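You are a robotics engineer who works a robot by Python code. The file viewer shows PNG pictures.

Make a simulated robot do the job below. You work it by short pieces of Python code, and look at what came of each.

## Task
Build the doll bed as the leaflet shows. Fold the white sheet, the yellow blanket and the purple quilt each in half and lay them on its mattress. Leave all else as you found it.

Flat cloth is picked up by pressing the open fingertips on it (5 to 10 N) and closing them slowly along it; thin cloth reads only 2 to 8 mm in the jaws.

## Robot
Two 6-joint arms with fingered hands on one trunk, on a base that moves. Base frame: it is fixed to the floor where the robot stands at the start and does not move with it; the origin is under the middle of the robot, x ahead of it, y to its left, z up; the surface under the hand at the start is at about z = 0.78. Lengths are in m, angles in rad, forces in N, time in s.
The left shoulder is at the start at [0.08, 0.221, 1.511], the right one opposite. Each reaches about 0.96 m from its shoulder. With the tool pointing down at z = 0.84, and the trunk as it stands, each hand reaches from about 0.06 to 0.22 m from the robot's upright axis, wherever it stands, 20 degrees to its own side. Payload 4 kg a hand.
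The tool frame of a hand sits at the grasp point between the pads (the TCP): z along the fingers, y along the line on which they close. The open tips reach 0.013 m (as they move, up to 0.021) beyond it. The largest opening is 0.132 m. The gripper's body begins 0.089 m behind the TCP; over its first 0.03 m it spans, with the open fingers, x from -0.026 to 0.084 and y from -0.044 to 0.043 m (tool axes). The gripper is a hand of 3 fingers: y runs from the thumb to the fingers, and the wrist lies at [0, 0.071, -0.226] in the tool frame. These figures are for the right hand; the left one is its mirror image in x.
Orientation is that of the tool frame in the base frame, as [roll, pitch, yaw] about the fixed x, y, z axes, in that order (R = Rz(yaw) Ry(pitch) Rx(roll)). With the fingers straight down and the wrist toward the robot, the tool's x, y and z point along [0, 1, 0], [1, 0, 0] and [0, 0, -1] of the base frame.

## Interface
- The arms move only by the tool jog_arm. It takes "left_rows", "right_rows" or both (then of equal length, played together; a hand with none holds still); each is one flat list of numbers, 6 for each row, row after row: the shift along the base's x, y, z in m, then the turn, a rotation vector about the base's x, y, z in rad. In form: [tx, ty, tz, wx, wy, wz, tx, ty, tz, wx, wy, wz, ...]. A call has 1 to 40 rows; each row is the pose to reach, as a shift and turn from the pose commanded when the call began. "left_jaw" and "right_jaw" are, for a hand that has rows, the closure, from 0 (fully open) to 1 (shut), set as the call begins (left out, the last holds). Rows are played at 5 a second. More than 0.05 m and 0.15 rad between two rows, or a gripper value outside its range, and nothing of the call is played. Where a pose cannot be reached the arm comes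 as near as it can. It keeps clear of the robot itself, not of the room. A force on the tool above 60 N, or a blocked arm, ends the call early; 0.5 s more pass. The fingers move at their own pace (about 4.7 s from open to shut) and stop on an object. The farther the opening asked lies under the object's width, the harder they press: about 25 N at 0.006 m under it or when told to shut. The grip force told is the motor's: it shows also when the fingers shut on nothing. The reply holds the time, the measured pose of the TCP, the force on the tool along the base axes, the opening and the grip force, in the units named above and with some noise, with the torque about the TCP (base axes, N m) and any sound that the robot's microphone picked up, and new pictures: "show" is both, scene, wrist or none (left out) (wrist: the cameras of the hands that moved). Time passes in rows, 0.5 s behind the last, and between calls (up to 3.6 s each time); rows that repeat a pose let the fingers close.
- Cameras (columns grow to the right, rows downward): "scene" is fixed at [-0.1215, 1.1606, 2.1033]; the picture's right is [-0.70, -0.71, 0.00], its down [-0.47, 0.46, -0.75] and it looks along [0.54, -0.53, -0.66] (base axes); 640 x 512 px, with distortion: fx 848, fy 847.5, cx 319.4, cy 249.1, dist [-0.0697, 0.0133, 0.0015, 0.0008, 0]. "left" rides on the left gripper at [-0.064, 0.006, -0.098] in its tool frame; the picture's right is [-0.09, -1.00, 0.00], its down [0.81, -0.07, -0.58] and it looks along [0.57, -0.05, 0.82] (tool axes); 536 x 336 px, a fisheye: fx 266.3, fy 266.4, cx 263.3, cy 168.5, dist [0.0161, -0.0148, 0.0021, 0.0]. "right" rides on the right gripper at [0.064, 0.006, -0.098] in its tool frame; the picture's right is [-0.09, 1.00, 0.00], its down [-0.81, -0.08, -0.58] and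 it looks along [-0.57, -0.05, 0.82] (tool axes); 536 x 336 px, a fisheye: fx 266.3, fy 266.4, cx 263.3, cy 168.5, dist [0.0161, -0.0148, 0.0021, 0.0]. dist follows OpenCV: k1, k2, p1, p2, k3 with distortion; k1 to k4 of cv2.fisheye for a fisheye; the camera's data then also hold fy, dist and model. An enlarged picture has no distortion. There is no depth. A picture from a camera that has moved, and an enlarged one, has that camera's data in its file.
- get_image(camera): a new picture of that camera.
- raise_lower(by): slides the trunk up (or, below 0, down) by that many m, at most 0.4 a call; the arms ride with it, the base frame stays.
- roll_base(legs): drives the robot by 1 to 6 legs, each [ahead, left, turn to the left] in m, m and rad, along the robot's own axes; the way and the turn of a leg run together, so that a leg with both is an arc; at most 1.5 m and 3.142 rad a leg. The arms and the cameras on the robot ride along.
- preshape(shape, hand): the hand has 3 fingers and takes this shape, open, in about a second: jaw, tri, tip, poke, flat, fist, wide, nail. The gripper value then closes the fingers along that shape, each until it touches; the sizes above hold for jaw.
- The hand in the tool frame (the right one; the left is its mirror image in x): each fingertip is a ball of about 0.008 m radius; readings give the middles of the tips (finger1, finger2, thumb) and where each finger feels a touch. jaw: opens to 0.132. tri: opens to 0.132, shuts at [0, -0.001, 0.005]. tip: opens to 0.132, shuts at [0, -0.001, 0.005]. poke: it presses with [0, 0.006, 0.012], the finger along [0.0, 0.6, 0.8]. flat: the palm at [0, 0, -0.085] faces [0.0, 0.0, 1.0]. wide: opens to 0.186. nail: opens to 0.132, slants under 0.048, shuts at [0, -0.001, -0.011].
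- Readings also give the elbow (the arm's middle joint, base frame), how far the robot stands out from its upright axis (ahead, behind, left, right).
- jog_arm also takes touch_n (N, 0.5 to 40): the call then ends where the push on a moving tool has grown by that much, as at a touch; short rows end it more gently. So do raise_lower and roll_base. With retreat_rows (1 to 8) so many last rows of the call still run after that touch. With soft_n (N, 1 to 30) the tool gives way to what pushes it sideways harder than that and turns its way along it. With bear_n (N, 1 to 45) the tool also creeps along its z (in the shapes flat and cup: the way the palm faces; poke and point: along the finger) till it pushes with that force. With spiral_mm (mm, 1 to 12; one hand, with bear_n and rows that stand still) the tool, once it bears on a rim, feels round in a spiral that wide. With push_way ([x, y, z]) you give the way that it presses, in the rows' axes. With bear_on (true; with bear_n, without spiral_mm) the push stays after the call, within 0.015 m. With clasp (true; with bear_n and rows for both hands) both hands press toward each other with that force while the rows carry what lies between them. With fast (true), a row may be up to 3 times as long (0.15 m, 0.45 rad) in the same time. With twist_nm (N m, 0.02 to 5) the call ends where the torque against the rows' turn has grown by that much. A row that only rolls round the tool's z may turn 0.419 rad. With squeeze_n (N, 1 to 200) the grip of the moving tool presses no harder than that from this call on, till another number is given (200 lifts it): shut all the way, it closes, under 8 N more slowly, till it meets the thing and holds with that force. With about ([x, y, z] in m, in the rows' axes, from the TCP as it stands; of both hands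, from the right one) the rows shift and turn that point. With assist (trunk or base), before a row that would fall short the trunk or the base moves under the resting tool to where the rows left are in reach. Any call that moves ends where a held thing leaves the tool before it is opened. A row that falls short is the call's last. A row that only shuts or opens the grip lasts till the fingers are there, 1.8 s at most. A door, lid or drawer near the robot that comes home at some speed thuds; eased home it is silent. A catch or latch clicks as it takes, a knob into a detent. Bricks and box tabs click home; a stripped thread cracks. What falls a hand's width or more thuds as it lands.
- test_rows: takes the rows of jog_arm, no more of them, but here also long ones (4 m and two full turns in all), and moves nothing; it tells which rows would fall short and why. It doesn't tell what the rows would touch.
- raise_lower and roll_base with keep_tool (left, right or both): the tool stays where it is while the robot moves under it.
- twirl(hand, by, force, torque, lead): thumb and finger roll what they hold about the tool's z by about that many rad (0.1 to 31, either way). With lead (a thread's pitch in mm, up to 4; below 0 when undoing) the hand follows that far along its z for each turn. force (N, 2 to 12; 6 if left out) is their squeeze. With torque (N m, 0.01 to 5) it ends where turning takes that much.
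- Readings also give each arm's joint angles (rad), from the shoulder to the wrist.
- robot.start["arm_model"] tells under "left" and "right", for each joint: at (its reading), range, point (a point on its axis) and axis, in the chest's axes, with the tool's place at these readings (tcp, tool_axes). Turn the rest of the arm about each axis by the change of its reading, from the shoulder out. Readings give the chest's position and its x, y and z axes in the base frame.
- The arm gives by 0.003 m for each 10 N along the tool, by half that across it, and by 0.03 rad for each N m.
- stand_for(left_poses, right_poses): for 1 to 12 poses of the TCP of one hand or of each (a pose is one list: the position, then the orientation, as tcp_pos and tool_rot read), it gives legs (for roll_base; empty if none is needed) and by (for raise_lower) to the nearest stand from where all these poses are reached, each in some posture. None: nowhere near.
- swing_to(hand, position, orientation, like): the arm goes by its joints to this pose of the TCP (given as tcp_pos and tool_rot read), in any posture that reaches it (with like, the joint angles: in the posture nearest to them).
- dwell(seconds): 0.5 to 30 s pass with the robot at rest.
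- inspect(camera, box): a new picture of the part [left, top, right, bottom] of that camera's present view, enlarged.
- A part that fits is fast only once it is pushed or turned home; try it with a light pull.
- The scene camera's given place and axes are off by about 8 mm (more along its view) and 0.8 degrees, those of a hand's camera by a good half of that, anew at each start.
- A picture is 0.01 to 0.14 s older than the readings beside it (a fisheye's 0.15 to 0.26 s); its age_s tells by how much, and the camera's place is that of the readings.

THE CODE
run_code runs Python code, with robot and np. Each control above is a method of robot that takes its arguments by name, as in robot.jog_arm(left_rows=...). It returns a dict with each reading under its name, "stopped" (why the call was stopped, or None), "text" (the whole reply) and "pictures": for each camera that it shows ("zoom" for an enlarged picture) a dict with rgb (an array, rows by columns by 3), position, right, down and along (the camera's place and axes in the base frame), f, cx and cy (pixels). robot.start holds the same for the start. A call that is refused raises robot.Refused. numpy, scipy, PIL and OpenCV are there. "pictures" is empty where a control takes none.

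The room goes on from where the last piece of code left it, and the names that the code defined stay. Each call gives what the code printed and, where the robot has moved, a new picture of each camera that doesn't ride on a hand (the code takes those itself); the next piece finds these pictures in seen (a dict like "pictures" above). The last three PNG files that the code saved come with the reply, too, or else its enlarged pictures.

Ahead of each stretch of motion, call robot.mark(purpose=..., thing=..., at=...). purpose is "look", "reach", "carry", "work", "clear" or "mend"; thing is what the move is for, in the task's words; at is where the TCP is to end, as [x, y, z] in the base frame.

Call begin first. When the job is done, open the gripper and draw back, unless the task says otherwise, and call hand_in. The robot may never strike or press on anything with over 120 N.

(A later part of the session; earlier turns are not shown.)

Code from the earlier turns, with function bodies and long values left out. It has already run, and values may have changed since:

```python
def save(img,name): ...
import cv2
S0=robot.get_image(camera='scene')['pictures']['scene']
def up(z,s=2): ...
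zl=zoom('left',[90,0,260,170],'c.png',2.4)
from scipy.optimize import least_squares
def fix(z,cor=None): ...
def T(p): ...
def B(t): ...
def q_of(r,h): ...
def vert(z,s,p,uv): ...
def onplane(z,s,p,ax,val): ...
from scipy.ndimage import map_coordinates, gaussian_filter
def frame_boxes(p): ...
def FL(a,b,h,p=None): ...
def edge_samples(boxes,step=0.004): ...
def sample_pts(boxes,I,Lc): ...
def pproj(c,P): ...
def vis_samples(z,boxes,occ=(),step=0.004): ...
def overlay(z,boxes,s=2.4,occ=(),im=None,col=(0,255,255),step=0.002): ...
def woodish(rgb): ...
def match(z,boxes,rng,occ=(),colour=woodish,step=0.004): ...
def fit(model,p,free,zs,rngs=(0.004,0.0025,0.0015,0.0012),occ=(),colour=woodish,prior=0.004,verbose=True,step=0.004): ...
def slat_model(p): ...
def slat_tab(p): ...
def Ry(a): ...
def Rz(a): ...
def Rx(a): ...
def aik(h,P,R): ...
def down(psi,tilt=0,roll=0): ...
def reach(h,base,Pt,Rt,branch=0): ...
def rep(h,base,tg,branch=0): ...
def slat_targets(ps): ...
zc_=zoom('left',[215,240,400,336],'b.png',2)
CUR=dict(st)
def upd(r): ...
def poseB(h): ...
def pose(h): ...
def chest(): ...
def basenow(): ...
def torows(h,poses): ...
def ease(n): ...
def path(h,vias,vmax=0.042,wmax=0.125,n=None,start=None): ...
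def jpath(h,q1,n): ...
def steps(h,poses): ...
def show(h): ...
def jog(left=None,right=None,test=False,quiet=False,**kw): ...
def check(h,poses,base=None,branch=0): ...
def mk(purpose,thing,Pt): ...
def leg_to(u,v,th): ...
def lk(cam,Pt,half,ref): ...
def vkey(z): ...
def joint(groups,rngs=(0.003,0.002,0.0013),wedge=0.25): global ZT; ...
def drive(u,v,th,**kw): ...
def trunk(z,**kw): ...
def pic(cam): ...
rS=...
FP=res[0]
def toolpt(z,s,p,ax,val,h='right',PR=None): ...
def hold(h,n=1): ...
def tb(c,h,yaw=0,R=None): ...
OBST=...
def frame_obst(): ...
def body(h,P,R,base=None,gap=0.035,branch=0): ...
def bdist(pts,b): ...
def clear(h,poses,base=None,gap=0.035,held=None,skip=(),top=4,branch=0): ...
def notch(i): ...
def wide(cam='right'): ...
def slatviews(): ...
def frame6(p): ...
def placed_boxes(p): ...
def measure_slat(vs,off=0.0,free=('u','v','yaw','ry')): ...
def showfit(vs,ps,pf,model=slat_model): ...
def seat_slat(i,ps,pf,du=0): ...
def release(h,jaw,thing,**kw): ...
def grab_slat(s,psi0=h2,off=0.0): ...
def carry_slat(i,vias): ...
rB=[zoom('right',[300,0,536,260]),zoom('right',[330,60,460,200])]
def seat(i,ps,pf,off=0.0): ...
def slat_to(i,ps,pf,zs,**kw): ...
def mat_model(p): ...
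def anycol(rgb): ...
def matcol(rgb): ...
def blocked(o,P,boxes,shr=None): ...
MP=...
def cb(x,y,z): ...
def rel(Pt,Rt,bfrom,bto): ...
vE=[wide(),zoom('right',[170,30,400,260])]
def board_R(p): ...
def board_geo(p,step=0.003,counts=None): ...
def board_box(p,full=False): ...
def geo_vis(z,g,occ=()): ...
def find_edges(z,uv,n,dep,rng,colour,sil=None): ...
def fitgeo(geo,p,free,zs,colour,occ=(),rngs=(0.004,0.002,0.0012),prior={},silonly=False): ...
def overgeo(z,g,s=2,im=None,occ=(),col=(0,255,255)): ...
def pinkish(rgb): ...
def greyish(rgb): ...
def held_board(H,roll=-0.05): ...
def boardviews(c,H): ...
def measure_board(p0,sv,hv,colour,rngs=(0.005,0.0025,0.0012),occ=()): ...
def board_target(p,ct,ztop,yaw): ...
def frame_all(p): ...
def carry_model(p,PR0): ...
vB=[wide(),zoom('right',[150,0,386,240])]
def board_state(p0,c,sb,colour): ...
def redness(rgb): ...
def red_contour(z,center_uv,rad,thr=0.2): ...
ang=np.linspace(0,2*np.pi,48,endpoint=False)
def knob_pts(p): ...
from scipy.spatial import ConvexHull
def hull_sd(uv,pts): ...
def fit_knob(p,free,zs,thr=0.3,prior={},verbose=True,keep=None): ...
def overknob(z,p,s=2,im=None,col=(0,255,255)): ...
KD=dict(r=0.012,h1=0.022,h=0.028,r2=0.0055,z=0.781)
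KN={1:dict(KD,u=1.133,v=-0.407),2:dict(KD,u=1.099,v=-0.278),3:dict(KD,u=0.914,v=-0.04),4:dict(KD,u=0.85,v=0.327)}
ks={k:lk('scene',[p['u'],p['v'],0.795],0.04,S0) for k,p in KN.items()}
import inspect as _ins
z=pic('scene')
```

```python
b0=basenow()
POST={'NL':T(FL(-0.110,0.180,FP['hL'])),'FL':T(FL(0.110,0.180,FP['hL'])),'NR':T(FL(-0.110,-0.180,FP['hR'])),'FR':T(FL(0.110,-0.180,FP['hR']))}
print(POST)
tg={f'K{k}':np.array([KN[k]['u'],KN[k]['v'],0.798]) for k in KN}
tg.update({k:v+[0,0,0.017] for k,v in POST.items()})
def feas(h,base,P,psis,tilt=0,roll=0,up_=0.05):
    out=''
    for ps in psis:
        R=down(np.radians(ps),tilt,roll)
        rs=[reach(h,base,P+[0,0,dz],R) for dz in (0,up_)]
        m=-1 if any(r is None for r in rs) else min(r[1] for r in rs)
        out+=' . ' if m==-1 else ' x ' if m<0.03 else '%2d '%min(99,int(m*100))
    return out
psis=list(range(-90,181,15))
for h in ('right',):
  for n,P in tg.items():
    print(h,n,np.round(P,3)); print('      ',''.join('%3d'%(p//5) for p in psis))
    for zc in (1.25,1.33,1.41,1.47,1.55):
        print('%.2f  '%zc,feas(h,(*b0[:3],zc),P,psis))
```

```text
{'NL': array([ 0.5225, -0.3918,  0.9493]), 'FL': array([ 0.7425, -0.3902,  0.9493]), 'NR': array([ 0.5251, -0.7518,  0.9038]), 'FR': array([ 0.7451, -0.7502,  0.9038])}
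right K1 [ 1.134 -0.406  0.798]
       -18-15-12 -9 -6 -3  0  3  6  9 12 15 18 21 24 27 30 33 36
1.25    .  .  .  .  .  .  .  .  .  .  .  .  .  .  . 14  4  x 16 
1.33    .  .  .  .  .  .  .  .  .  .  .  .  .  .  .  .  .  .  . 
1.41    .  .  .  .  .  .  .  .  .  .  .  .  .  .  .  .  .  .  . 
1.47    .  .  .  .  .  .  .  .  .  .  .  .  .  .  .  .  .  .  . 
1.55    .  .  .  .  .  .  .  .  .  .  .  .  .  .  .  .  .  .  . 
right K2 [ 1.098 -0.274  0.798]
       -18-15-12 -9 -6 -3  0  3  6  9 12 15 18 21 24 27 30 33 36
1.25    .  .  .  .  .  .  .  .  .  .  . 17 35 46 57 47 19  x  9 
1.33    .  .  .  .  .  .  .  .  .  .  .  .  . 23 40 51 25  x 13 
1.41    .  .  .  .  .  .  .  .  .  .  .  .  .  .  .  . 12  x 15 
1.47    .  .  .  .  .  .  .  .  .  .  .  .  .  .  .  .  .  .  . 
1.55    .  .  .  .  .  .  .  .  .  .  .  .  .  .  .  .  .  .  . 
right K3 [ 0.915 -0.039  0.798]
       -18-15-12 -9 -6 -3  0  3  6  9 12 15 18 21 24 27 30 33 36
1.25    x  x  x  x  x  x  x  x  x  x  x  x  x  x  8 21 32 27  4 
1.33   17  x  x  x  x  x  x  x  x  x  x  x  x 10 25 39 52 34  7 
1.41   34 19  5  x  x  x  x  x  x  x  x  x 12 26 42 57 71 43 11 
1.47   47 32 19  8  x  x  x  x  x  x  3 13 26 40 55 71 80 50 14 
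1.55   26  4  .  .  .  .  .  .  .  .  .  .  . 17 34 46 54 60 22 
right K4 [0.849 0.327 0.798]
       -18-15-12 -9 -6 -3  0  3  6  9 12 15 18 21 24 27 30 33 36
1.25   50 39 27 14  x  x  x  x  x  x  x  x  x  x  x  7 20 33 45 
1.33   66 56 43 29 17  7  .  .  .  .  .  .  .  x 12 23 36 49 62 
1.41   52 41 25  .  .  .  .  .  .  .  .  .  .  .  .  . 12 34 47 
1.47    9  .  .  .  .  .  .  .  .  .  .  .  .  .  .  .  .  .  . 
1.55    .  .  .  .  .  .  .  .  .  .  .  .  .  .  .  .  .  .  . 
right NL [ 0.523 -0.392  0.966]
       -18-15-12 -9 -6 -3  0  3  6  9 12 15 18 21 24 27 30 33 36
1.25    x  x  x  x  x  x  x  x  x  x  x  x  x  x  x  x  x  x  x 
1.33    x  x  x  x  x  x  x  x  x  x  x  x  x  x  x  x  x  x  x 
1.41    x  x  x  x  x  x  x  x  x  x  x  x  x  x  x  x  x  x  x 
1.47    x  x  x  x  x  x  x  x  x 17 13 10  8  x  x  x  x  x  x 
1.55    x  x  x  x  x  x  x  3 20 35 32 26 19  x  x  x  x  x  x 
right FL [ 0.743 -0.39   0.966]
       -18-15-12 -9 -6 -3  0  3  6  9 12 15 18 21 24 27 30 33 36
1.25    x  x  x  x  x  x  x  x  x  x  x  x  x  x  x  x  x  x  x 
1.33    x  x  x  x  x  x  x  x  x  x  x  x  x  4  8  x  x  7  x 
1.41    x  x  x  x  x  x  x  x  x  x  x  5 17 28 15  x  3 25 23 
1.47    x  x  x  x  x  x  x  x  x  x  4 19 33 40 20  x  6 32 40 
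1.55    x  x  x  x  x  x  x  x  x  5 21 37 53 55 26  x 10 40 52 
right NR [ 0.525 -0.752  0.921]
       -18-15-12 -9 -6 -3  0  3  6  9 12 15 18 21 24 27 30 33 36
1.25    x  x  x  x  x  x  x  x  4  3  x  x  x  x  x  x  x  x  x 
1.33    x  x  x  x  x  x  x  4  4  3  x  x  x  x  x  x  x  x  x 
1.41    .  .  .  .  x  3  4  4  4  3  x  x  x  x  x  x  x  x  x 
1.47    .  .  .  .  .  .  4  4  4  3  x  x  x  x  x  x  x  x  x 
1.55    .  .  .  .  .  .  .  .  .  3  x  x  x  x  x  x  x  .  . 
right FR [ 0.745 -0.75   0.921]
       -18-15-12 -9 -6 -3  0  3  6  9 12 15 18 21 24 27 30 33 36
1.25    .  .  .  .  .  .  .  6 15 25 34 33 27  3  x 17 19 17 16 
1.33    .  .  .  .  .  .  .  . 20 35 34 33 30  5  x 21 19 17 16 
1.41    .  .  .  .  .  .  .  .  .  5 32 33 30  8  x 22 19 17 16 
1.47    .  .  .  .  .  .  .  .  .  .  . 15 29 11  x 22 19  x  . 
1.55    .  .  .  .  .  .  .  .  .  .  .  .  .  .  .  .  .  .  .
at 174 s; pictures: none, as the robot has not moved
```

```python
import itertools,time
t0=time.time()
def okm(h,base,P,ps,tilt=0,dzs=(0,0.045)):
    R=down(np.radians(ps),tilt)
    m=9
    for dz in dzs:
        r=reach(h,base,P+[0,0,dz],R)
        if r is None: return -1
        if r[0][2]<0.0: pass
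        m=min(m,r[1])
    return m
PS={'K1':[(100,-0.12),(110,-0.12)],'K2':[(90,0),(105,0),(120,0),(135,0)],'K3':[(105,0),(120,0),(135,0),(150,0)],'K4':[(135,0),(150,0),(165,0),(180,0)],
    'NL':[(45,0),(60,0),(75,0),(90,0),(105,0)],'FL':[(75,0),(90,0),(105,0),(120,0)],'NR':[(45,0),(60,0),(75,0),(90,0),(105,0)],'FR':[(60,0),(75,0),(90,0),(105,0)]}
ZS=np.arange(1.22,1.585,0.03)
res=[]
for u in (0.27,0.31,0.35):
  for v in (0.03,-0.03,-0.09):
    for th in (0.1,0.25,0.4,0.488):
        rg={}
        for n,P in tg.items():
            ok=[zc for zc in ZS if max(okm('right',(u,v,th,zc),P,ps,tl) for ps,tl in PS[n])>0.1]
            rg[n]=(round(min(ok),2),round(max(ok),2)) if ok else None
        if all(rg.values()): print(u,v,th,{k:(float(a),float(b)) for k,(a,b) in rg.items()})
print(time.time()-t0)
```

```text
0.27 0.03 0.4 {'K1': (1.22, 1.22), 'K2': (1.22, 1.37), 'K3': (1.22, 1.58), 'K4': (1.22, 1.43), 'NL': (1.46, 1.58), 'FL': (1.34, 1.58), 'NR': (1.22, 1.58), 'FR': (1.22, 1.49)}
0.27 -0.03 0.4 {'K1': (1.22, 1.25), 'K2': (1.22, 1.37), 'K3': (1.22, 1.55), 'K4': (1.22, 1.34), 'NL': (1.49, 1.58), 'FL': (1.37, 1.58), 'NR': (1.22, 1.58), 'FR': (1.22, 1.58)}
0.27 -0.09 0.4 {'K1': (1.22, 1.28), 'K2': (1.22, 1.37), 'K3': (1.22, 1.52), 'K4': (1.22, 1.22), 'NL': (1.52, 1.58), 'FL': (1.37, 1.58), 'NR': (1.25, 1.58), 'FR': (1.22, 1.58)}
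0.31 0.03 0.25 {'K1': (1.22, 1.25), 'K2': (1.22, 1.37), 'K3': (1.22, 1.58), 'K4': (1.22, 1.4), 'NL': (1.46, 1.58), 'FL': (1.34, 1.58), 'NR': (1.22, 1.58), 'FR': (1.22, 1.52)}
0.31 -0.03 0.1 {'K1': (1.22, 1.22), 'K2': (1.22, 1.34), 'K3': (1.22, 1.52), 'K4': (1.22, 1.25), 'NL': (1.52, 1.58), 'FL': (1.37, 1.58), 'NR': (1.22, 1.58), 'FR': (1.22, 1.58)}
0.31 -0.03 0.25 {'K1': (1.22, 1.31), 'K2': (1.22, 1.4), 'K3': (1.22, 1.55), 'K4': (1.22, 1.31), 'NL': (1.52, 1.58), 'FL': (1.37, 1.58), 'NR': (1.22, 1.58), 'FR': (1.22, 1.58)}
0.31 -0.03 0.4 {'K1': (1.22, 1.34), 'K2': (1.22, 1.43), 'K3': (1.22, 1.58), 'K4': (1.22, 1.37), 'NL': (1.52, 1.58), 'FL': (1.37, 1.58), 'NR': (1.25, 1.58), 'FR': (1.22, 1.58)}
0.31 -0.09 0.4 {'K1': (1.22, 1.37), 'K2': (1.22, 1.43), 'K3': (1.22, 1.55), 'K4': (1.22, 1.28), 'NL': (1.52, 1.58), 'FL': (1.43, 1.58), 'NR': (1.28, 1.58), 'FR': (1.22, 1.58)}
0.35 0.03 0.1 {'K1': (1.22, 1.31), 'K2': (1.22, 1.4), 'K3': (1.22, 1.58), 'K4': (1.22, 1.4), 'NL': (1.49, 1.58), 'FL': (1.37, 1.58), 'NR': (1.22, 1.58), 'FR': (1.22, 1.55)}
0.35 0.03 0.25 {'K1': (1.22, 1.34), 'K2': (1.22, 1.43), 'K3': (1.22, 1.58), 'K4': (1.22, 1.43), 'NL': (1.49, 1.58), 'FL': (1.37, 1.58), 'NR': (1.22, 1.58), 'FR': (1.22, 1.55)}
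0.35 -0.03 0.1 {'K1': (1.22, 1.31), 'K2': (1.22, 1.4), 'K3': (1.22, 1.55), 'K4': (1.22, 1.31), 'NL': (1.52, 1.58), 'FL': (1.4, 1.58), 'NR': (1.22, 1.58), 'FR': (1.22, 1.58)}
0.35 -0.03 0.25 {'K1': (1.22, 1.37), 'K2': (1.22, 1.46), 'K3': (1.22, 1.58), 'K4': (1.22, 1.37), 'NL': (1.52, 1.58), 'FL': (1.43, 1.58), 'NR': (1.25, 1.58), 'FR': (1.22, 1.58)}
0.35 -0.09 0.25 {'K1': (1.22, 1.4), 'K2': (1.22, 1.43), 'K3': (1.22, 1.55), 'K4': (1.22, 1.22), 'NL': (1.55, 1.58), 'FL': (1.43, 1.58), 'NR': (1.28, 1.58), 'FR': (1.22, 1.58)}
2.0614404678344727
at 174 s; pictures: none, as the robot has not moved
```

```python
bK=(0.36,0.03,0.22)
for n,zc,opts in [('K1',1.34,[(100,0),(110,0),(120,0),(130,0),(100,-0.12),(110,-0.08),(120,-0.08)]),('K2',1.34,[(90,0),(105,0),(120,0)]),('FR',1.34,[(60,0),(75,0),(90,0),(105,0),(90,-0.1)]),('NR',1.34,[(45,0),(60,0),(75,0),(90,0),(75,-0.1)]),('K4',1.42,[(150,0),(165,0),(180,0)]),('FL',1.42,[(75,0),(90,0),(105,0),(120,0)]),('K3',1.52,[(105,0),(120,0),(135,0)]),('NL',1.52,[(45,0),(60,0),(75,0),(90,0)])]:
    for ps,tl in opts:
        R=down(np.radians(ps),tl); r=reach('right',(*bK,zc),tg[n],R); r2=reach('right',(*bK,zc),tg[n]+[0,0,0.06],R)
        print(n,zc,ps,tl,'out' if r is None else f'm={r[1]:.2f} {r2[1]:.2f} q={np.round(r[0],2)} E={np.round(r[2],2)}',end='')
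        if r is not None: clear('right',[(tg[n],R)],(*bK,zc),gap=0.05,top=3,skip=('post'+n,))
        else: print()
```

```text
K1 1.34 100 0 out
K1 1.34 110 0 m=-0.03 0.39 q=[ 0.49  0.95  0.33 -0.7  -0.96 -1.87] E=[ 0.8  -0.26  1.15]  clear: [('mattress', 'finger', 0.002, 0), ('wall', 'palm', 0.01, 0), ('wall', 'wrist', 0.021, 0)]
K1 1.34 120 0 m=0.18 0.47 q=[ 0.5   0.85  0.54 -0.59 -0.93 -2.13] E=[ 0.78 -0.25  1.12]  clear: [('mattress', 'finger', -0.004, 0), ('wall', 'palm', 0.01, 0), ('wall', 'finger', 0.015, 0)]
K1 1.34 130 0 m=0.28 0.53 q=[ 0.52  0.8   0.64 -0.48 -0.88 -2.36] E=[ 0.77 -0.25  1.11]  clear: [('mattress', 'finger', -0.007, 0), ('wall', 'finger', 0.007, 0), ('wall', 'palm', 0.01, 0)]
K1 1.34 100 -0.12 m=0.23 0.50 q=[ 0.5   0.82  0.59 -0.67 -1.07 -1.75] E=[ 0.78 -0.25  1.11]  clear: [('mattress', 'finger', 0.008, 0), ('wall', 'palm', 0.025, 0), ('wall', 'wrist', 0.036, 0)]
K1 1.34 110 -0.08 m=0.25 0.51 q=[ 0.5   0.81  0.61 -0.61 -1.   -1.95] E=[ 0.77 -0.25  1.11]  clear: [('mattress', 'finger', 0.001, 0), ('wall', 'palm', 0.02, 0), ('wall', 'finger', 0.027, 0)]
K1 1.34 120 -0.08 m=0.33 0.57 q=[ 0.52  0.77  0.69 -0.51 -0.93 -2.17] E=[ 0.76 -0.25  1.1 ]  clear: [('mattress', 'finger', -0.006, 0), ('wall', 'finger', 0.018, 0), ('wall', 'palm', 0.019, 0)]
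K2 1.34 90 0 m=0.44 0.37 q=[ 0.28  0.71  0.8  -0.7  -1.49 -1.58] E=[ 0.76 -0.18  1.08]  clear: [('wall', 'wrist', 0.033, 0), ('mattress', 'finger', 0.035, 0), ('wall', 'fore', 0.042, 0)]
K2 1.34 105 0 m=0.58 0.50 q=[ 0.28  0.63  0.94 -0.68 -1.36 -1.82] E=[ 0.74 -0.18  1.06]  clear: [('mattress', 'finger', 0.039, 0), ('wall', 'palm', 0.046, 0), ('wall', 'wrist', 0.051, 0)]
K2 1.34 120 0 m=0.69 0.63 q=[ 0.3   0.57  1.05 -0.6  -1.23 -2.08] E=[ 0.72 -0.19  1.05]  clear: [('wall', 'palm', 0.046, 0), ('mattress', 'finger', 0.049, 0), ('wall', 'finger', 0.051, 0)]
FR 1.34 60 0 m=0.50 0.38 q=[ 1.28  0.67  1.24 -0.59 -1.51 -2.19] E=[ 0.62 -0.4   1.07]  clear: [('foot', 'finger', 0.015, 0), ('head', 'elbow', 0.033, 0), ('head', 'upper', 0.046, 0)]
FR 1.34 75 0 m=0.57 0.48 q=[ 1.3   0.62  1.31 -0.47 -1.4  -2.43] E=[ 0.61 -0.39  1.06]  clear: [('foot', 'finger', 0.019, 0), ('head', 'elbow', 0.022, 0), ('head', 'upper', 0.035, 0)]
FR 1.34 90 0 m=0.31 0.26 q=[ 1.32  0.59  1.36 -0.31 -1.32 -2.7 ] E=[ 0.6  -0.38  1.05]  clear: [('head', 'elbow', 0.015, 0), ('foot', 'finger', 0.02, 0), ('head', 'upper', 0.028, 0)]
FR 1.34 105 0 m=0.03 0.01 q=[ 1.35  0.58  1.39 -0.12 -1.28 -2.97] E=[ 0.59 -0.38  1.05]  clear: [('head', 'elbow', 0.011, 0), ('foot', 'finger', 0.016, 0), ('postNL', 'elbow', 0.019, 0)]
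FR 1.34 90 -0.1 m=0.32 0.29 q=[ 1.36  0.57  1.41 -0.21 -1.3  -2.69] E=[ 0.58 -0.38  1.04]  clear: [('head', 'elbow', 0.008, 0), ('postNL', 'elbow', 0.015, 0), ('foot', 'finger', 0.02, 0)]
NR 1.34 45 0 m=0.24 0.24 q=[ 1.63  0.51  1.51 -0.55 -1.56 -2.32] E=[ 0.52 -0.38  1.03]  clear: [('postNL', 'elbow', -0.014, 0), ('head', 'elbow', -0.004, 0), ('postNL', 'upper', -0.001, 0)]
NR 1.34 60 0 m=0.22 0.22 q=[ 1.65  0.47  1.57 -0.41 -1.46 -2.56] E=[ 0.52 -0.37  1.02]  clear: [('postNL', 'elbow', -0.02, 0), ('postNL', 'upper', -0.007, 0), ('head', 'elbow', -0.007, 0)]
NR 1.34 75 0 m=0.19 0.16 q=[ 1.68  0.45  1.6  -0.24 -1.39 -2.81] E=[ 0.51 -0.37  1.02]  clear: [('postNL', 'elbow', -0.024, 0), ('postNL', 'upper', -0.011, 0), ('head', 'elbow', -0.007, 0)]
NR 1.34 90 0 m=-0.07 -0.08 q=[ 1.72  0.44  1.62 -0.05 -1.36 -3.07] E=[ 0.5  -0.36  1.02]  clear: [('postNL', 'elbow', -0.024, 0), ('postNL', 'upper', -0.011, 0), ('head', 'elbow', -0.004, 0)]
NR 1.34 75 -0.1 m=0.15 0.15 q=[ 1.72  0.43  1.63 -0.14 -1.37 -2.8 ] E=[ 0.5  -0.36  1.02]  clear: [('postNL', 'elbow', -0.024, 0), ('postNL', 'upper', -0.011, 0), ('head', 'elbow', -0.003, 0)]
K4 1.42 150 0 out
K4 1.42 165 0 m=0.17 0.53 q=[-0.83  0.72  0.53 -0.75 -1.16 -1.55] E=[0.62 0.07 1.17]  clear: [('leaflet', 'finger', 0.047, 0), ('table', 'cam', 0.099, 0), ('table', 'palm', 0.1, 0)]
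K4 1.42 180 0 m=0.36 0.64 q=[-0.82  0.62  0.72 -0.69 -1.05 -1.84] E=[0.61 0.05 1.14]  clear: [('leaflet', 'finger', 0.046, 0), ('table', 'cam', 0.099, 0), ('table', 'palm', 0.1, 0)]
FL 1.42 75 0 m=0.17 0.02 q=[ 0.73 -0.09  2.22 -0.71 -1.84 -2.12] E=[ 0.49 -0.17  1.04]  clear: [('head', 'finger', 0.018, 0), ('head', 'cam', 0.08, 0), ('head', 'palm', 0.08, 0)]
FL 1.42 90 0 m=0.30 0.15 q=[ 0.75 -0.14  2.26 -0.59 -1.69 -2.31] E=[ 0.48 -0.16  1.04]  clear: [('head', 'finger', 0.019, 0), ('head', 'cam', 0.078, 0), ('head', 'palm', 0.08, 0)]
FL 1.42 105 0 m=0.27 0.16 q=[ 0.79 -0.18  2.3  -0.45 -1.56 -2.53] E=[ 0.46 -0.15  1.04]  clear: [('head', 'finger', 0.015, 0), ('head', 'cam', 0.078, 0), ('head', 'palm', 0.08, 0)]
FL 1.42 120 0 m=0.22 0.13 q=[ 0.85 -0.21  2.32 -0.27 -1.46 -2.79] E=[ 0.46 -0.15  1.05]  clear: [('head', 'finger', 0.009, 0), ('head', 'palm', 0.08, 0), ('head', 'cam', 0.081, 0)]
K3 1.52 105 0 m=0.58 0.41 q=[-0.23  0.29  0.94 -0.7  -1.43 -1.21] E=[ 0.62 -0.11  1.17]  clear: [('leaflet', 'finger', 0.074, 0), ('table', 'cam', 0.099, 0), ('table', 'palm', 0.1, 0)]
K3 1.52 120 0 m=0.67 0.57 q=[-0.23  0.23  1.03 -0.74 -1.29 -1.42] E=[ 0.6  -0.11  1.16]  clear: [('leaflet', 'finger', 0.08, 0), ('table', 'cam', 0.099, 0), ('table', 'palm', 0.1, 0)]
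K3 1.52 135 0 m=0.75 0.73 q=[-0.22  0.17  1.11 -0.74 -1.13 -1.64] E=[ 0.58 -0.12  1.16]  clear: [('leaflet', 'finger', 0.086, 0), ('table', 'cam', 0.099, 0), ('table', 'palm', 0.1, 0)]
NL 1.52 45 0 m=0.32 0.16 q=[ 1.33 -0.51  2.24 -0.66 -1.49 -1.92] E=[ 0.42 -0.03  1.17]  clear: [('head', 'finger', 0.0, 0), ('head', 'palm', 0.08, 0), ('railN', 'finger', 0.099, 0)]
NL 1.52 60 0 m=0.30 0.13 q=[ 1.38 -0.56  2.27 -0.57 -1.29 -2.16] E=[ 0.42 -0.02  1.18]  clear: [('head', 'finger', 0.008, 0), ('head', 'palm', 0.08, 0), ('railN', 'finger', 0.099, 0)]
NL 1.52 75 0 m=0.28 0.11 q=[ 1.45 -0.6   2.29 -0.42 -1.11 -2.47] E=[0.43 0.   1.19]  clear: [('head', 'finger', 0.014, 0), ('head', 'palm', 0.08, 0), ('railN', 'finger', 0.098, 0)]
NL 1.52 90 0 m=0.14 0.10 q=[ 1.56 -0.62  2.3  -0.18 -0.99 -2.86] E=[0.44 0.01 1.19]  clear: [('head', 'finger', 0.019, 0), ('head', 'palm', 0.08, 0), ('railN', 'finger', 0.098, 0)]
at 174 s; pictures: none, as the robot has not moved
```

```python
bK=(0.36,0.03,0.22); zK=1.335
RK1=down(np.radians(100),-0.12)
Ph=np.array([1.075,-0.385,0.90])
b0=basenow()
Pp,Rp=rel(Ph,RK1,b0,bK); Pp=Pp+[0,0,b0[3]-zK]
print(Pp)
P,R=pose('right')
rows=path('right',[(P+[0,0,0.05],None),(P+[0.06,0.05,0.13],None),(Pp,Rp)])
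print(check('right',rows)); clear('right',rows[2:],gap=0.03)
# during the drive and lowering
for t in (0.25,0.5,0.75,1):
    bb=tuple(np.array(b0[:3])*(1-t)+np.array(bK)*t)
    Pq,Rq=rel(Pp,Rp,bb,b0); clear('right',[(Pq,Rq)],(*bb,b0[3]),top=2)
clear('right',[(Ph,RK1)],(*bK,zK))
Pl,Rl=pose('left'); Pq,Rq=rel(Pl,Rl,bK,b0); Pq=Pq+[0,0,zK-b0[3]]
print(Pq); 
for br in (0,1):
    print(np.round(reach('left',(*bK,zK),Pq,Rq,br)[0],2),np.round(q_of(CUR,'left'),2)); clear('left',[(Pq,Rq)],(*bK,zK),gap=0.13,branch=br)
print(CUR['text'])
```

```text
[ 1.0709 -0.1853  1.0348]
right rows 22 min margin 0.13 min elbow z 1.14
True
  clear: [('foot', 'finger', 0.043, 0), ('sidewall', 'finger', 0.062, 0), ('sidewall', 'palm', 0.072, 0), ('postFR', 'finger', 0.076, 0)]
  clear: [('wall', 'palm', 0.081, 0), ('wall', 'finger', 0.085, 0)]
  clear: [('wall', 'palm', 0.078, 0), ('wall', 'finger', 0.086, 0)]
  clear: [('wall', 'palm', 0.079, 0), ('wall', 'finger', 0.09, 0)]
  clear: [('wall', 'palm', 0.084, 0), ('wall', 'wrist', 0.095, 0)]
  clear: [('mattress', 'finger', 0.056, 0), ('wall', 'palm', 0.084, 0), ('postFL', 'elbow', 0.092, 0), ('wall', 'wrist', 0.095, 0)]
[0.5084 0.8307 1.1066]
[ 1.14  0.05  2.2  -0.01 -1.26  0.01] [ 1.16  0.05  2.21  0.01 -1.26 -0.01]
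  clear: [('bench', 'finger', 0.131, 0), ('table', 'elbow', 0.132, 0), ('leaflet', 'elbow', 0.496, 0), ('wall', 'cam', 0.611, 0)]
[ 1.14  0.05  2.2   3.14  1.26 -3.14] [ 1.16  0.05  2.21  0.01 -1.26 -0.01]
  clear: [('bench', 'finger', 0.131, 0), ('table', 'elbow', 0.132, 0), ('leaflet', 'elbow', 0.496, 0), ('wall', 'cam', 0.611, 0)]
time_s: 174.4
left_tcp_pos: [-0.0599, 0.8591, 1.2414]
left_tool_rot: [1.447, 0.0, -2.768]
left_wrist_force: [-0.9, 0.3, -6.0]
left_ft_torque: [0.9, 0.32, -0.09]
left_finger_gap: 0.1319
left_finger_force: 0.0
left_shape: jaw
left_fingertips: [[-0.0125, 0.0738, 0.0045], [0.0117, 0.0738, 0.0056], [-0.0002, -0.0748, 0.0037]]
left_joint angles: [1.157, 0.047, 0.0, 2.206, 0.009, -1.257, -0.007]
left_elbow: [0.132, 0.375, 1.097]
right_tcp_pos: [0.8325, -0.5247, 0.8886]
right_tool_rot: [3.026, 0.002, -2.831]
right_wrist_force: [0.0, -0.3, 1.2]
right_ft_torque: [-0.08, -0.01, 0.0]
right_finger_gap: 0.0053
right_finger_force: 21.9
right_shape: jaw
right_fingertips: [[0.0116, 0.0086, 0.0053], [-0.0121, 0.0089, 0.0036], [-0.0002, -0.0108, 0.0045]]
right_touch: [[0.0113, 0.0037, 0.0046], [-0.0115, 0.0032, 0.004], [0.0, -0.005, 0.0036]]
right_joint angles: [1.751, 0.717, 0.0, 0.698, -0.216, -0.864, -2.742]
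right_elbow: [0.626, -0.211, 1.212]
right joints allow a turn about the tool's z of: [0.524, -0.175]
trunk travel left (down, up): [-0.722, 0.118]
robot x, y, heading: [0.2524, 0.1118, 0.792]
stands out: [0.35, 0.29, 0.77, 0.92]
chest position: [0.2553, 0.1108, 1.4698]
chest axes: [[0.7002, 0.7139, -0.0003], [-0.7139, 0.7002, 0.001], [0.0009, -0.0004, 1.0]]
stopped in row 11 (right hand): the force on the tool changed by as much as was asked; the commanded pose now lies on the row's line, as far along as the tool got
at 174 s; pictures: none, as the robot has not moved
```

```python
release('right',0.815,'grey footboard')
P,R=pose('right')
rows=path('right',[(P+[0,0,0.05],None),(P+[0.06,0.05,0.13],None),(Pp,Rp)])
assert check('right',rows)
mk('reach','red knob',Ph)
jog(right=rows[:4],right_jaw=0.815,quiet=True) if False else None
jog(right=rows,right_jaw=0.70,squeeze_n=200)
drive(*bK); trunk(zK)
show('right'); show('left')
```

```text
left_mean force: [-0.88, 0.31, -6.0] | right_mean force: [-0.52, 0.07, 1.18] | right joints allow a turn about the tool's z of: [0.524, -0.175]
right t=175.6 P [ 0.6352 -0.7511  0.8884] psi 1.5744 roll/tilt [-0.1156 -0.002 ] F [-0.8  0.1  0.6] M [-0.04 -0.13  0.01] gap 0.0241 grip 0.0
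right rows 22 min margin 0.13 min elbow z 1.14
right joints allow a turn about the tool's z of: [0.873, -0.873]
right t=181.2 P [ 1.0706 -0.1851  1.035 ] psi 2.0140 roll/tilt [ 0.0016 -0.12  ] F [-0.5  0.1  0.3] M [ 0.01 -0.09  0.03] gap 0.0392 grip 0.0
stopped None base [0.3607 0.0316 0.2233 1.4698] odo [0.3391, 0.1431, 0.529]
stopped None base [0.361  0.0313 0.2232 1.3352]
right t=185.8 P [ 1.0749 -0.384   0.9008] psi 1.7510 roll/tilt [ 0.0016 -0.122 ] F [-0.4  0.2  0.7] M [ 0.   -0.03  0.  ] gap 0.0392 grip 0.0
left t=185.8 P [0.5049 0.8319 1.1062] psi -1.7684 roll/tilt [-0.     -2.3546] F [-1.3  0.9 -5.8] M [ 0.9  -0.22 -0.18] gap 0.1319 grip 0.0
at 186 s; pictures: scene
```

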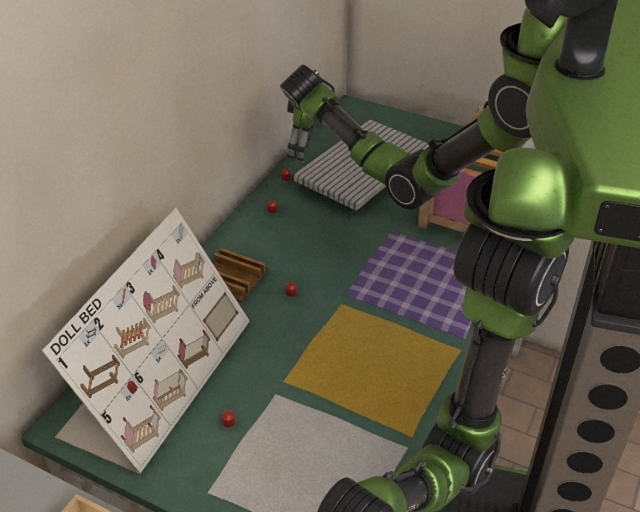

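```python
zw=pic('right'); save(up(zw,2),'a.png')
z1=lk('right',[KN[1]['u'],KN[1]['v'],0.793],0.035,zw)
zs1=lk('scene',[KN[1]['u'],KN[1]['v'],0.793],0.04,S0)
p=dict(KN[1]); p.update(r=0.012,h=0.027,h1=0.021)
p=fit_knob(p,['u','v','r','h1','h','r2'],[z1,zs1],thr=0.17)
save(np.hstack([cv2.resize(overknob(z1,p),(700,700)),cv2.resize(overknob(zs1,p),(700,700))]),'b.png'); print(z1['rgb'].shape)
```

```text
n [158, 157] med 1.02 {'u': 1.1339, 'v': -0.4071, 'r': 0.0122, 'h1': 0.0192, 'h': 0.0262, 'r2': 0.0066}
(536, 536, 3)
at 186 s; pictures: a.png, b.png
```

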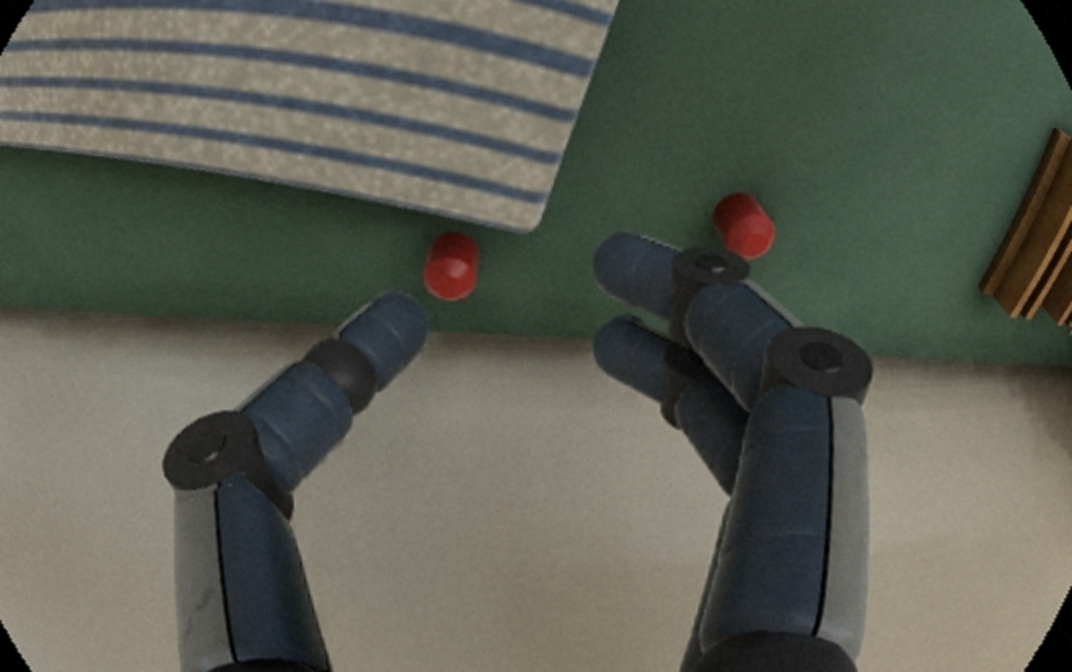

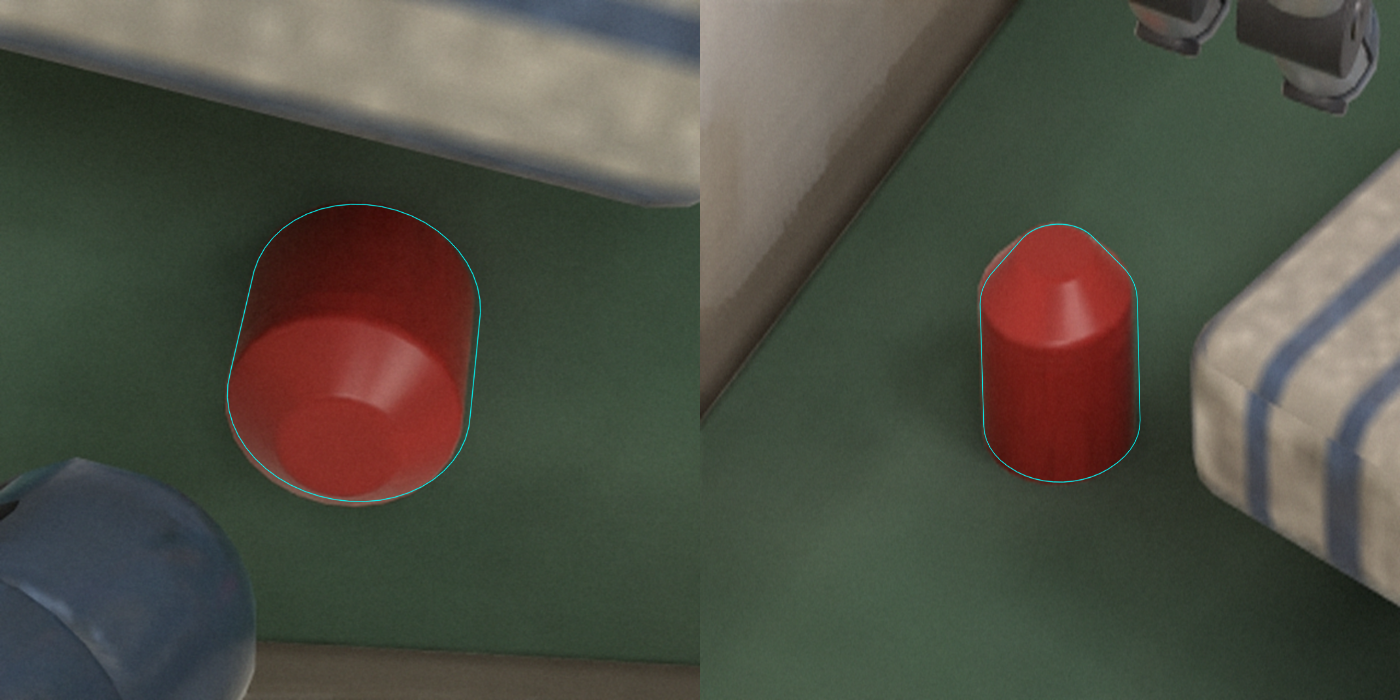

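```python
KD=dict(r=0.012,h1=0.020,h=0.026,r2=0.0062,z=0.781)
GP=np.array([0,0.0015,0.0045]); GH=0.013
def kgrip(u,v,R,z0=0.781): return np.array([u,v,z0+GH])-R@GP
Pg=kgrip(1.134,-0.407,RK1)
rows=path('right',[(Pg+[-0.003,0,0.045],RK1),(Pg+[0,0,0.02],None),(Pg,None)],vmax=0.025)
assert check('right',rows); clear('right',rows,gap=0.04)
mk('reach','red knob',Pg)
jog(right=rows)
zw=pic('right'); save(up(zw,2),'a.png')
```

```text
right rows 8 min margin 0.27 min elbow z 1.04
  clear: [('mattress', 'finger', 0.006, 7), ('wall', 'palm', 0.025, 6), ('wall', 'wrist', 0.036, 6), ('wall', 'finger', 0.037, 6)]
right joints allow a turn about the tool's z of: [0.349, -0.873]
right t=188.0 P [ 1.1339 -0.4086  0.7973] psi 1.7404 roll/tilt [-0.0016 -0.117 ] F [-0.5  0.7  0.5] M [-0.1  -0.07 -0.01] gap 0.0392 grip 0.0
at 188 s; pictures: scene, a.png
```

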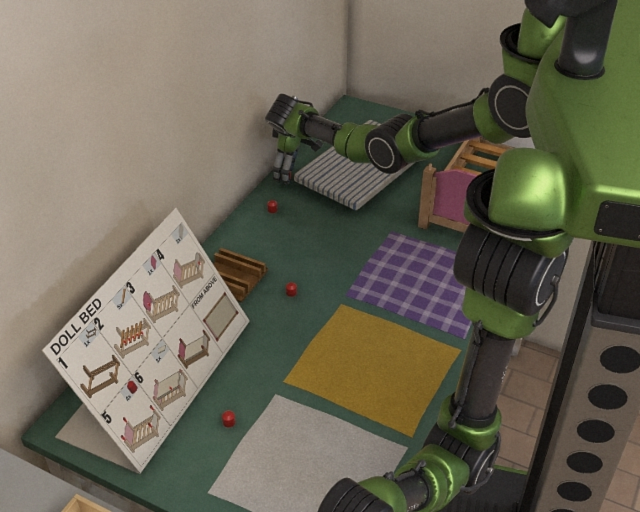

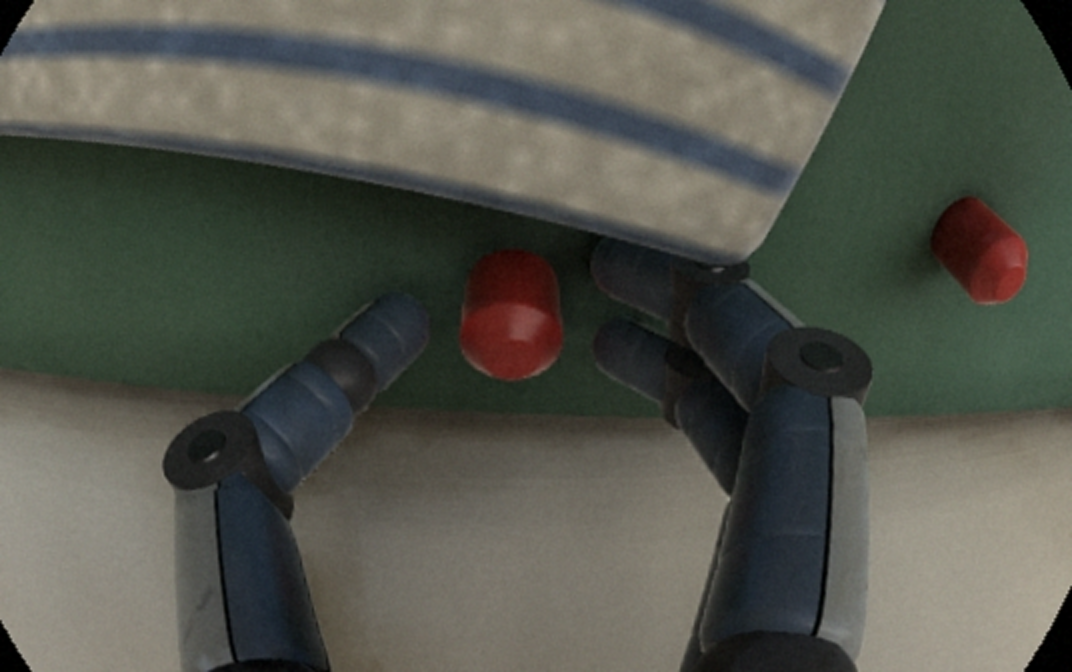

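```python
print(CUR.get('right_touch'),CUR['right_fingertips'])
r=jog(right=hold('right',1),right_jaw=1.0,squeeze_n=25)
print(CUR.get('right_touch'),CUR['right_fingertips'])
zw=pic('right'); save(up(zw,2),'a.png')
```

```text
[[0.0113, 0.0037, 0.0046], [-0.0115, 0.0032, 0.004], [0.0, -0.005, 0.0036]] [[0.0121, 0.0283, 0.0053], [-0.0121, 0.0277, 0.0055], [-0.0001, -0.0294, 0.0044]]
left_mean force: [-1.61, 0.24, -5.75] | right_mean force: [-0.74, 0.56, 0.54] | right_touch: [[0.0082, 0.0101, 0.0049], [-0.0083, 0.0133, 0.0039], [-0.0003, -0.0066, 0.003]] | right joints allow a turn about the tool's z of: [0.349, -0.873]
right t=190.1 P [ 1.1338 -0.4082  0.7973] psi 1.7404 roll/tilt [-0.0016 -0.117 ] F [-0.6  0.6  0.5] M [-0.09 -0.08  0.01] gap 0.0154 grip 24.7
[[0.0082, 0.0101, 0.0049], [-0.0083, 0.0133, 0.0039], [-0.0003, -0.0066, 0.003]] [[0.0115, 0.0135, 0.0052], [-0.0116, 0.0163, 0.0051], [0.0, -0.0131, 0.0029]]
at 190 s; pictures: scene, a.png
```

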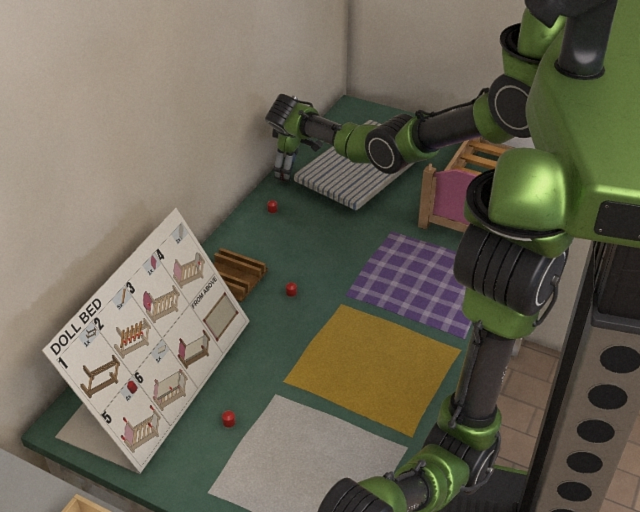

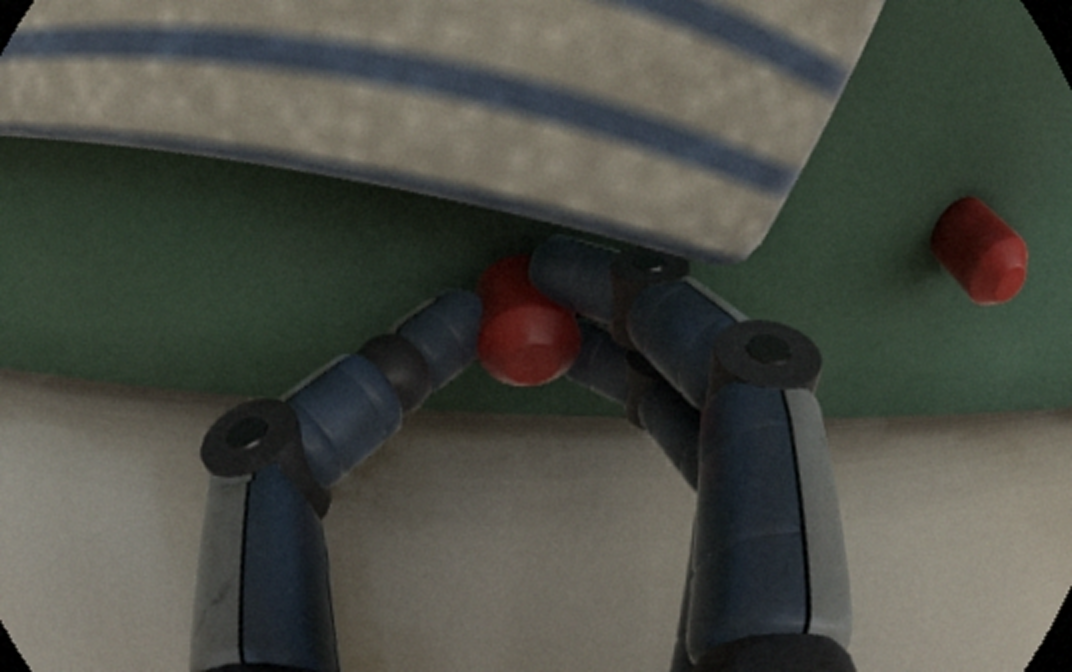

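```python
mk('carry','red knob',tg['FR']+[0,0,0.045])
trunk(1.43); show('right')
P,R=pose('right')
zw=pic('right'); zk=lk('right',P+R@[0,0.004,0.004],0.024,zw); save(up(zk,2),'a.png')
print(CUR.get('right_touch'),CUR['right_fingertips'])
```

```text
stopped None base [0.3615 0.0311 0.2232 1.4294]
right t=191.8 P [ 1.1338 -0.4084  0.8916] psi 1.7414 roll/tilt [-0.0016 -0.119 ] F [ 0.2 -0.3  0.2] M [0.05 0.05 0.01] gap 0.0154 grip 24.7
[[0.0086, 0.0102, 0.0047], [-0.0073, 0.0139, 0.0041], [0.0006, -0.0071, 0.0025]] [[0.0123, 0.0129, 0.0048], [-0.0116, 0.0163, 0.0051], [0.0, -0.0131, 0.0029]]
at 192 s; pictures: scene, a.png
```

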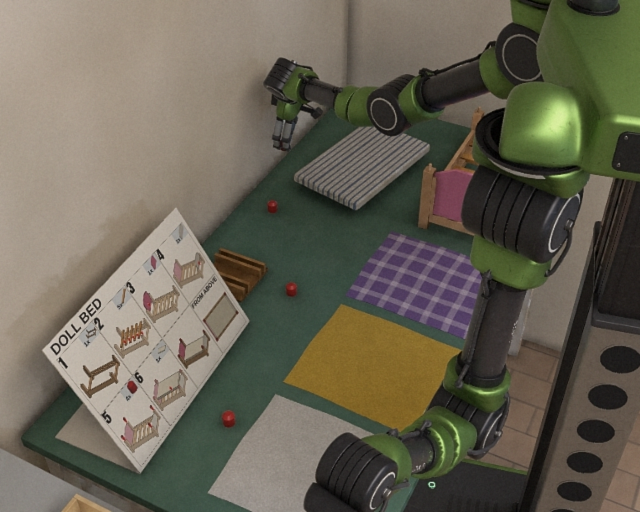

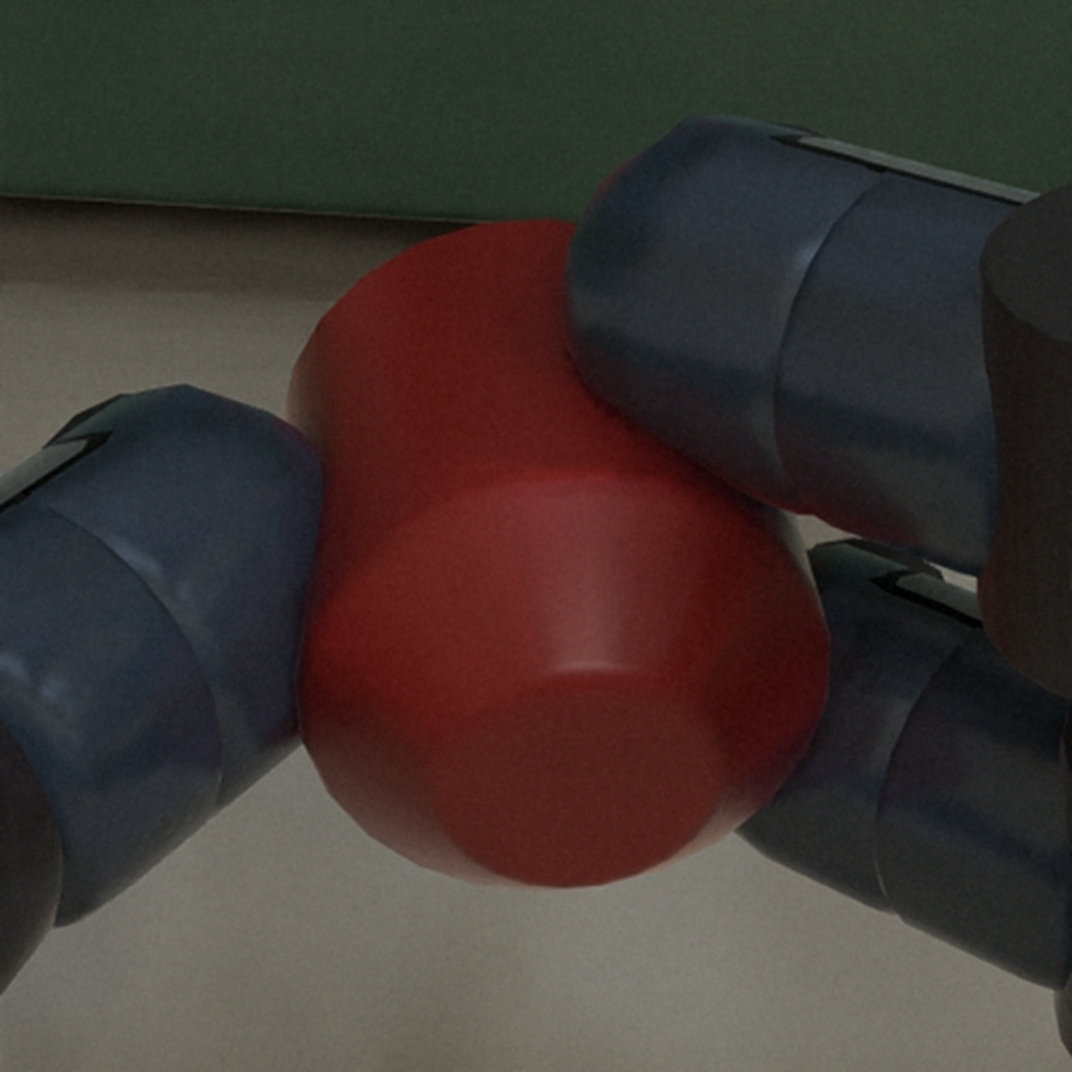

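```python
from scipy.ndimage import map_coordinates, gaussian_filter
def kcirc(q,PR,n=72):
    # q in tool frame: x,y,z = axis point at grip height GH; rx,ry lean ; knob 'up' = -tool z
    P,R=PR; a=np.linspace(0,2*np.pi,n,endpoint=False); Rk=Ry(q['ry'])@Rx(q['rx']); o=[]
    for r,h in ((q['r'],0),(q['r'],q['h1']),(q['r2'],q['h'])):
        L=np.c_[r*np.cos(a),r*np.sin(a),np.full(n,GH-h)]
        o.append(B(P+(np.array([q['x'],q['y'],q['z']])+L@Rk.T)@R.T))
    return o,a
def fit_held(z,q,PR,free=('x','y','z','rx','ry'),rngs=(22,12,6,4),name='a.png',sg=1):
    c=fix(z); img=z['rgb'].astype(float); G=np.stack([gaussian_filter(img[...,k],1.3) for k in range(3)],-1); rd=gaussian_filter(redness(z['rgb']),1.5)
    q=dict(q); q0=dict(q)
    for rng in rngs:
        cs,a=kcirc(q,PR); M=[]
        for ci,C in enumerate(cs):
            uv,_=pproj(c,C); t=np.roll(uv,-1,0)-np.roll(uv,1,0); nn=np.c_[t[:,1],-t[:,0]]; nn/=np.linalg.norm(nn,axis=1)[:,None]
            if ((uv-uv.mean(0))*nn).sum()<0: nn=-nn
            for i in range(len(uv)):
                if ci==0 and sg*np.cos(a[i])<0.15: continue
                if ci==1 and sg*np.cos(a[i])<-0.75: continue
                s=np.arange(-rng,rng+0.01,0.5); pts=uv[i]+s[:,None]*nn[i]
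                if pts.min()<3 or pts[:,0].max()>img.shape[1]-4 or pts[:,1].max()>img.shape[0]-4: continue
                prof=np.stack([map_coordinates(G[...,k],[pts[:,1],pts[:,0]],order=1) for k in range(3)],-1)
                g=np.linalg.norm(prof[4:]-prof[:-4],axis=1)*np.exp(-0.5*(s[2:-2]/(0.8*rng))**2); k=g.argmax()
                if g[k]<1.5 or k in(0,len(g)-1): continue
                e=pts[k+2]; inn=e-4*nn[i]; out=e+5*nn[i]
                if map_coordinates(rd,[[inn[1]],[inn[0]]],order=1)[0]<0.1: continue
                co=np.array([map_coordinates(G[...,kk],[[out[1]],[out[0]]],order=1)[0] for kk in range(3)])
                if ci==0 and co[2]>co[0]*1.02 and co[2]>co[1]*0.98: continue
                M.append((ci,i,e,nn[i]))
        def f(x):
            qq=dict(q); qq.update(zip(free,x)); U=[pproj(c,C)[0] for C in kcirc(qq,PR)[0]]
            return np.r_[[(U[ci][i]-e)@n_/1.0 for ci,i,e,n_ in M],[(qq[k]-q0[k])/(0.1 if k[0]=='r' and len(k)==2 and k[1] in 'xy' else 0.001 if k=='z' else 0.003) for k in free]]
        s_=least_squares(f,[q[k] for k in free],loss='cauchy',x_scale=[0.03 if k in('rx','ry') else 0.001 for k in free]); q.update(zip(free,s_.x))
    im=up(z,2).copy()
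    for C in kcirc(q,PR)[0]: cv2.polylines(im,[np.round(((pproj(c,C)[0]+0.5)*2-0.5)*16).astype(np.int32)],True,(0,255,255),1,cv2.LINE_AA,4)
    for ci,i,e,n_ in M: cv2.circle(im,tuple(int(x) for x in (e+0.5)*2),2,(255,255,0),-1)
    save(im,name); print('n',len(M),'med %.2f'%np.median(np.abs(s_.fun)),{k:round(float(q[k]),4) for k in free})
    return q
PR=pose('right')
q0=dict(KD,x=-0.001,y=0.004,z=0.0045,rx=0.0,ry=0.12)
qk=fit_held(zk,q0,PR)
qk2=fit_held(zk,qk,PR,free=('x','y','rx','ry','r','r2','h1','h'),rngs=(10,6,4),name='b.png')
zs=lk('scene',PR[0],0.04,S0); im=up(zs,2).copy()
for C in kcirc(qk2,PR)[0]: cv2.polylines(im,[np.round(((pproj(fix(zs),C)[0]+0.5)*2-0.5)*16).astype(np.int32)],True,(0,255,255),1,cv2.LINE_AA,4)
save(im,'c.png')
```

```text
n 143 med 0.54 {'x': -0.0013, 'y': 0.0043, 'z': 0.0021, 'rx': 0.0877, 'ry': 0.0993}
n 143 med 0.44 {'x': -0.001, 'y': 0.0042, 'rx': 0.0924, 'ry': 0.0878, 'r': 0.0118, 'r2': 0.0062, 'h1': 0.0205, 'h': 0.0264}
at 192 s; pictures: a.png, b.png, c.png
```

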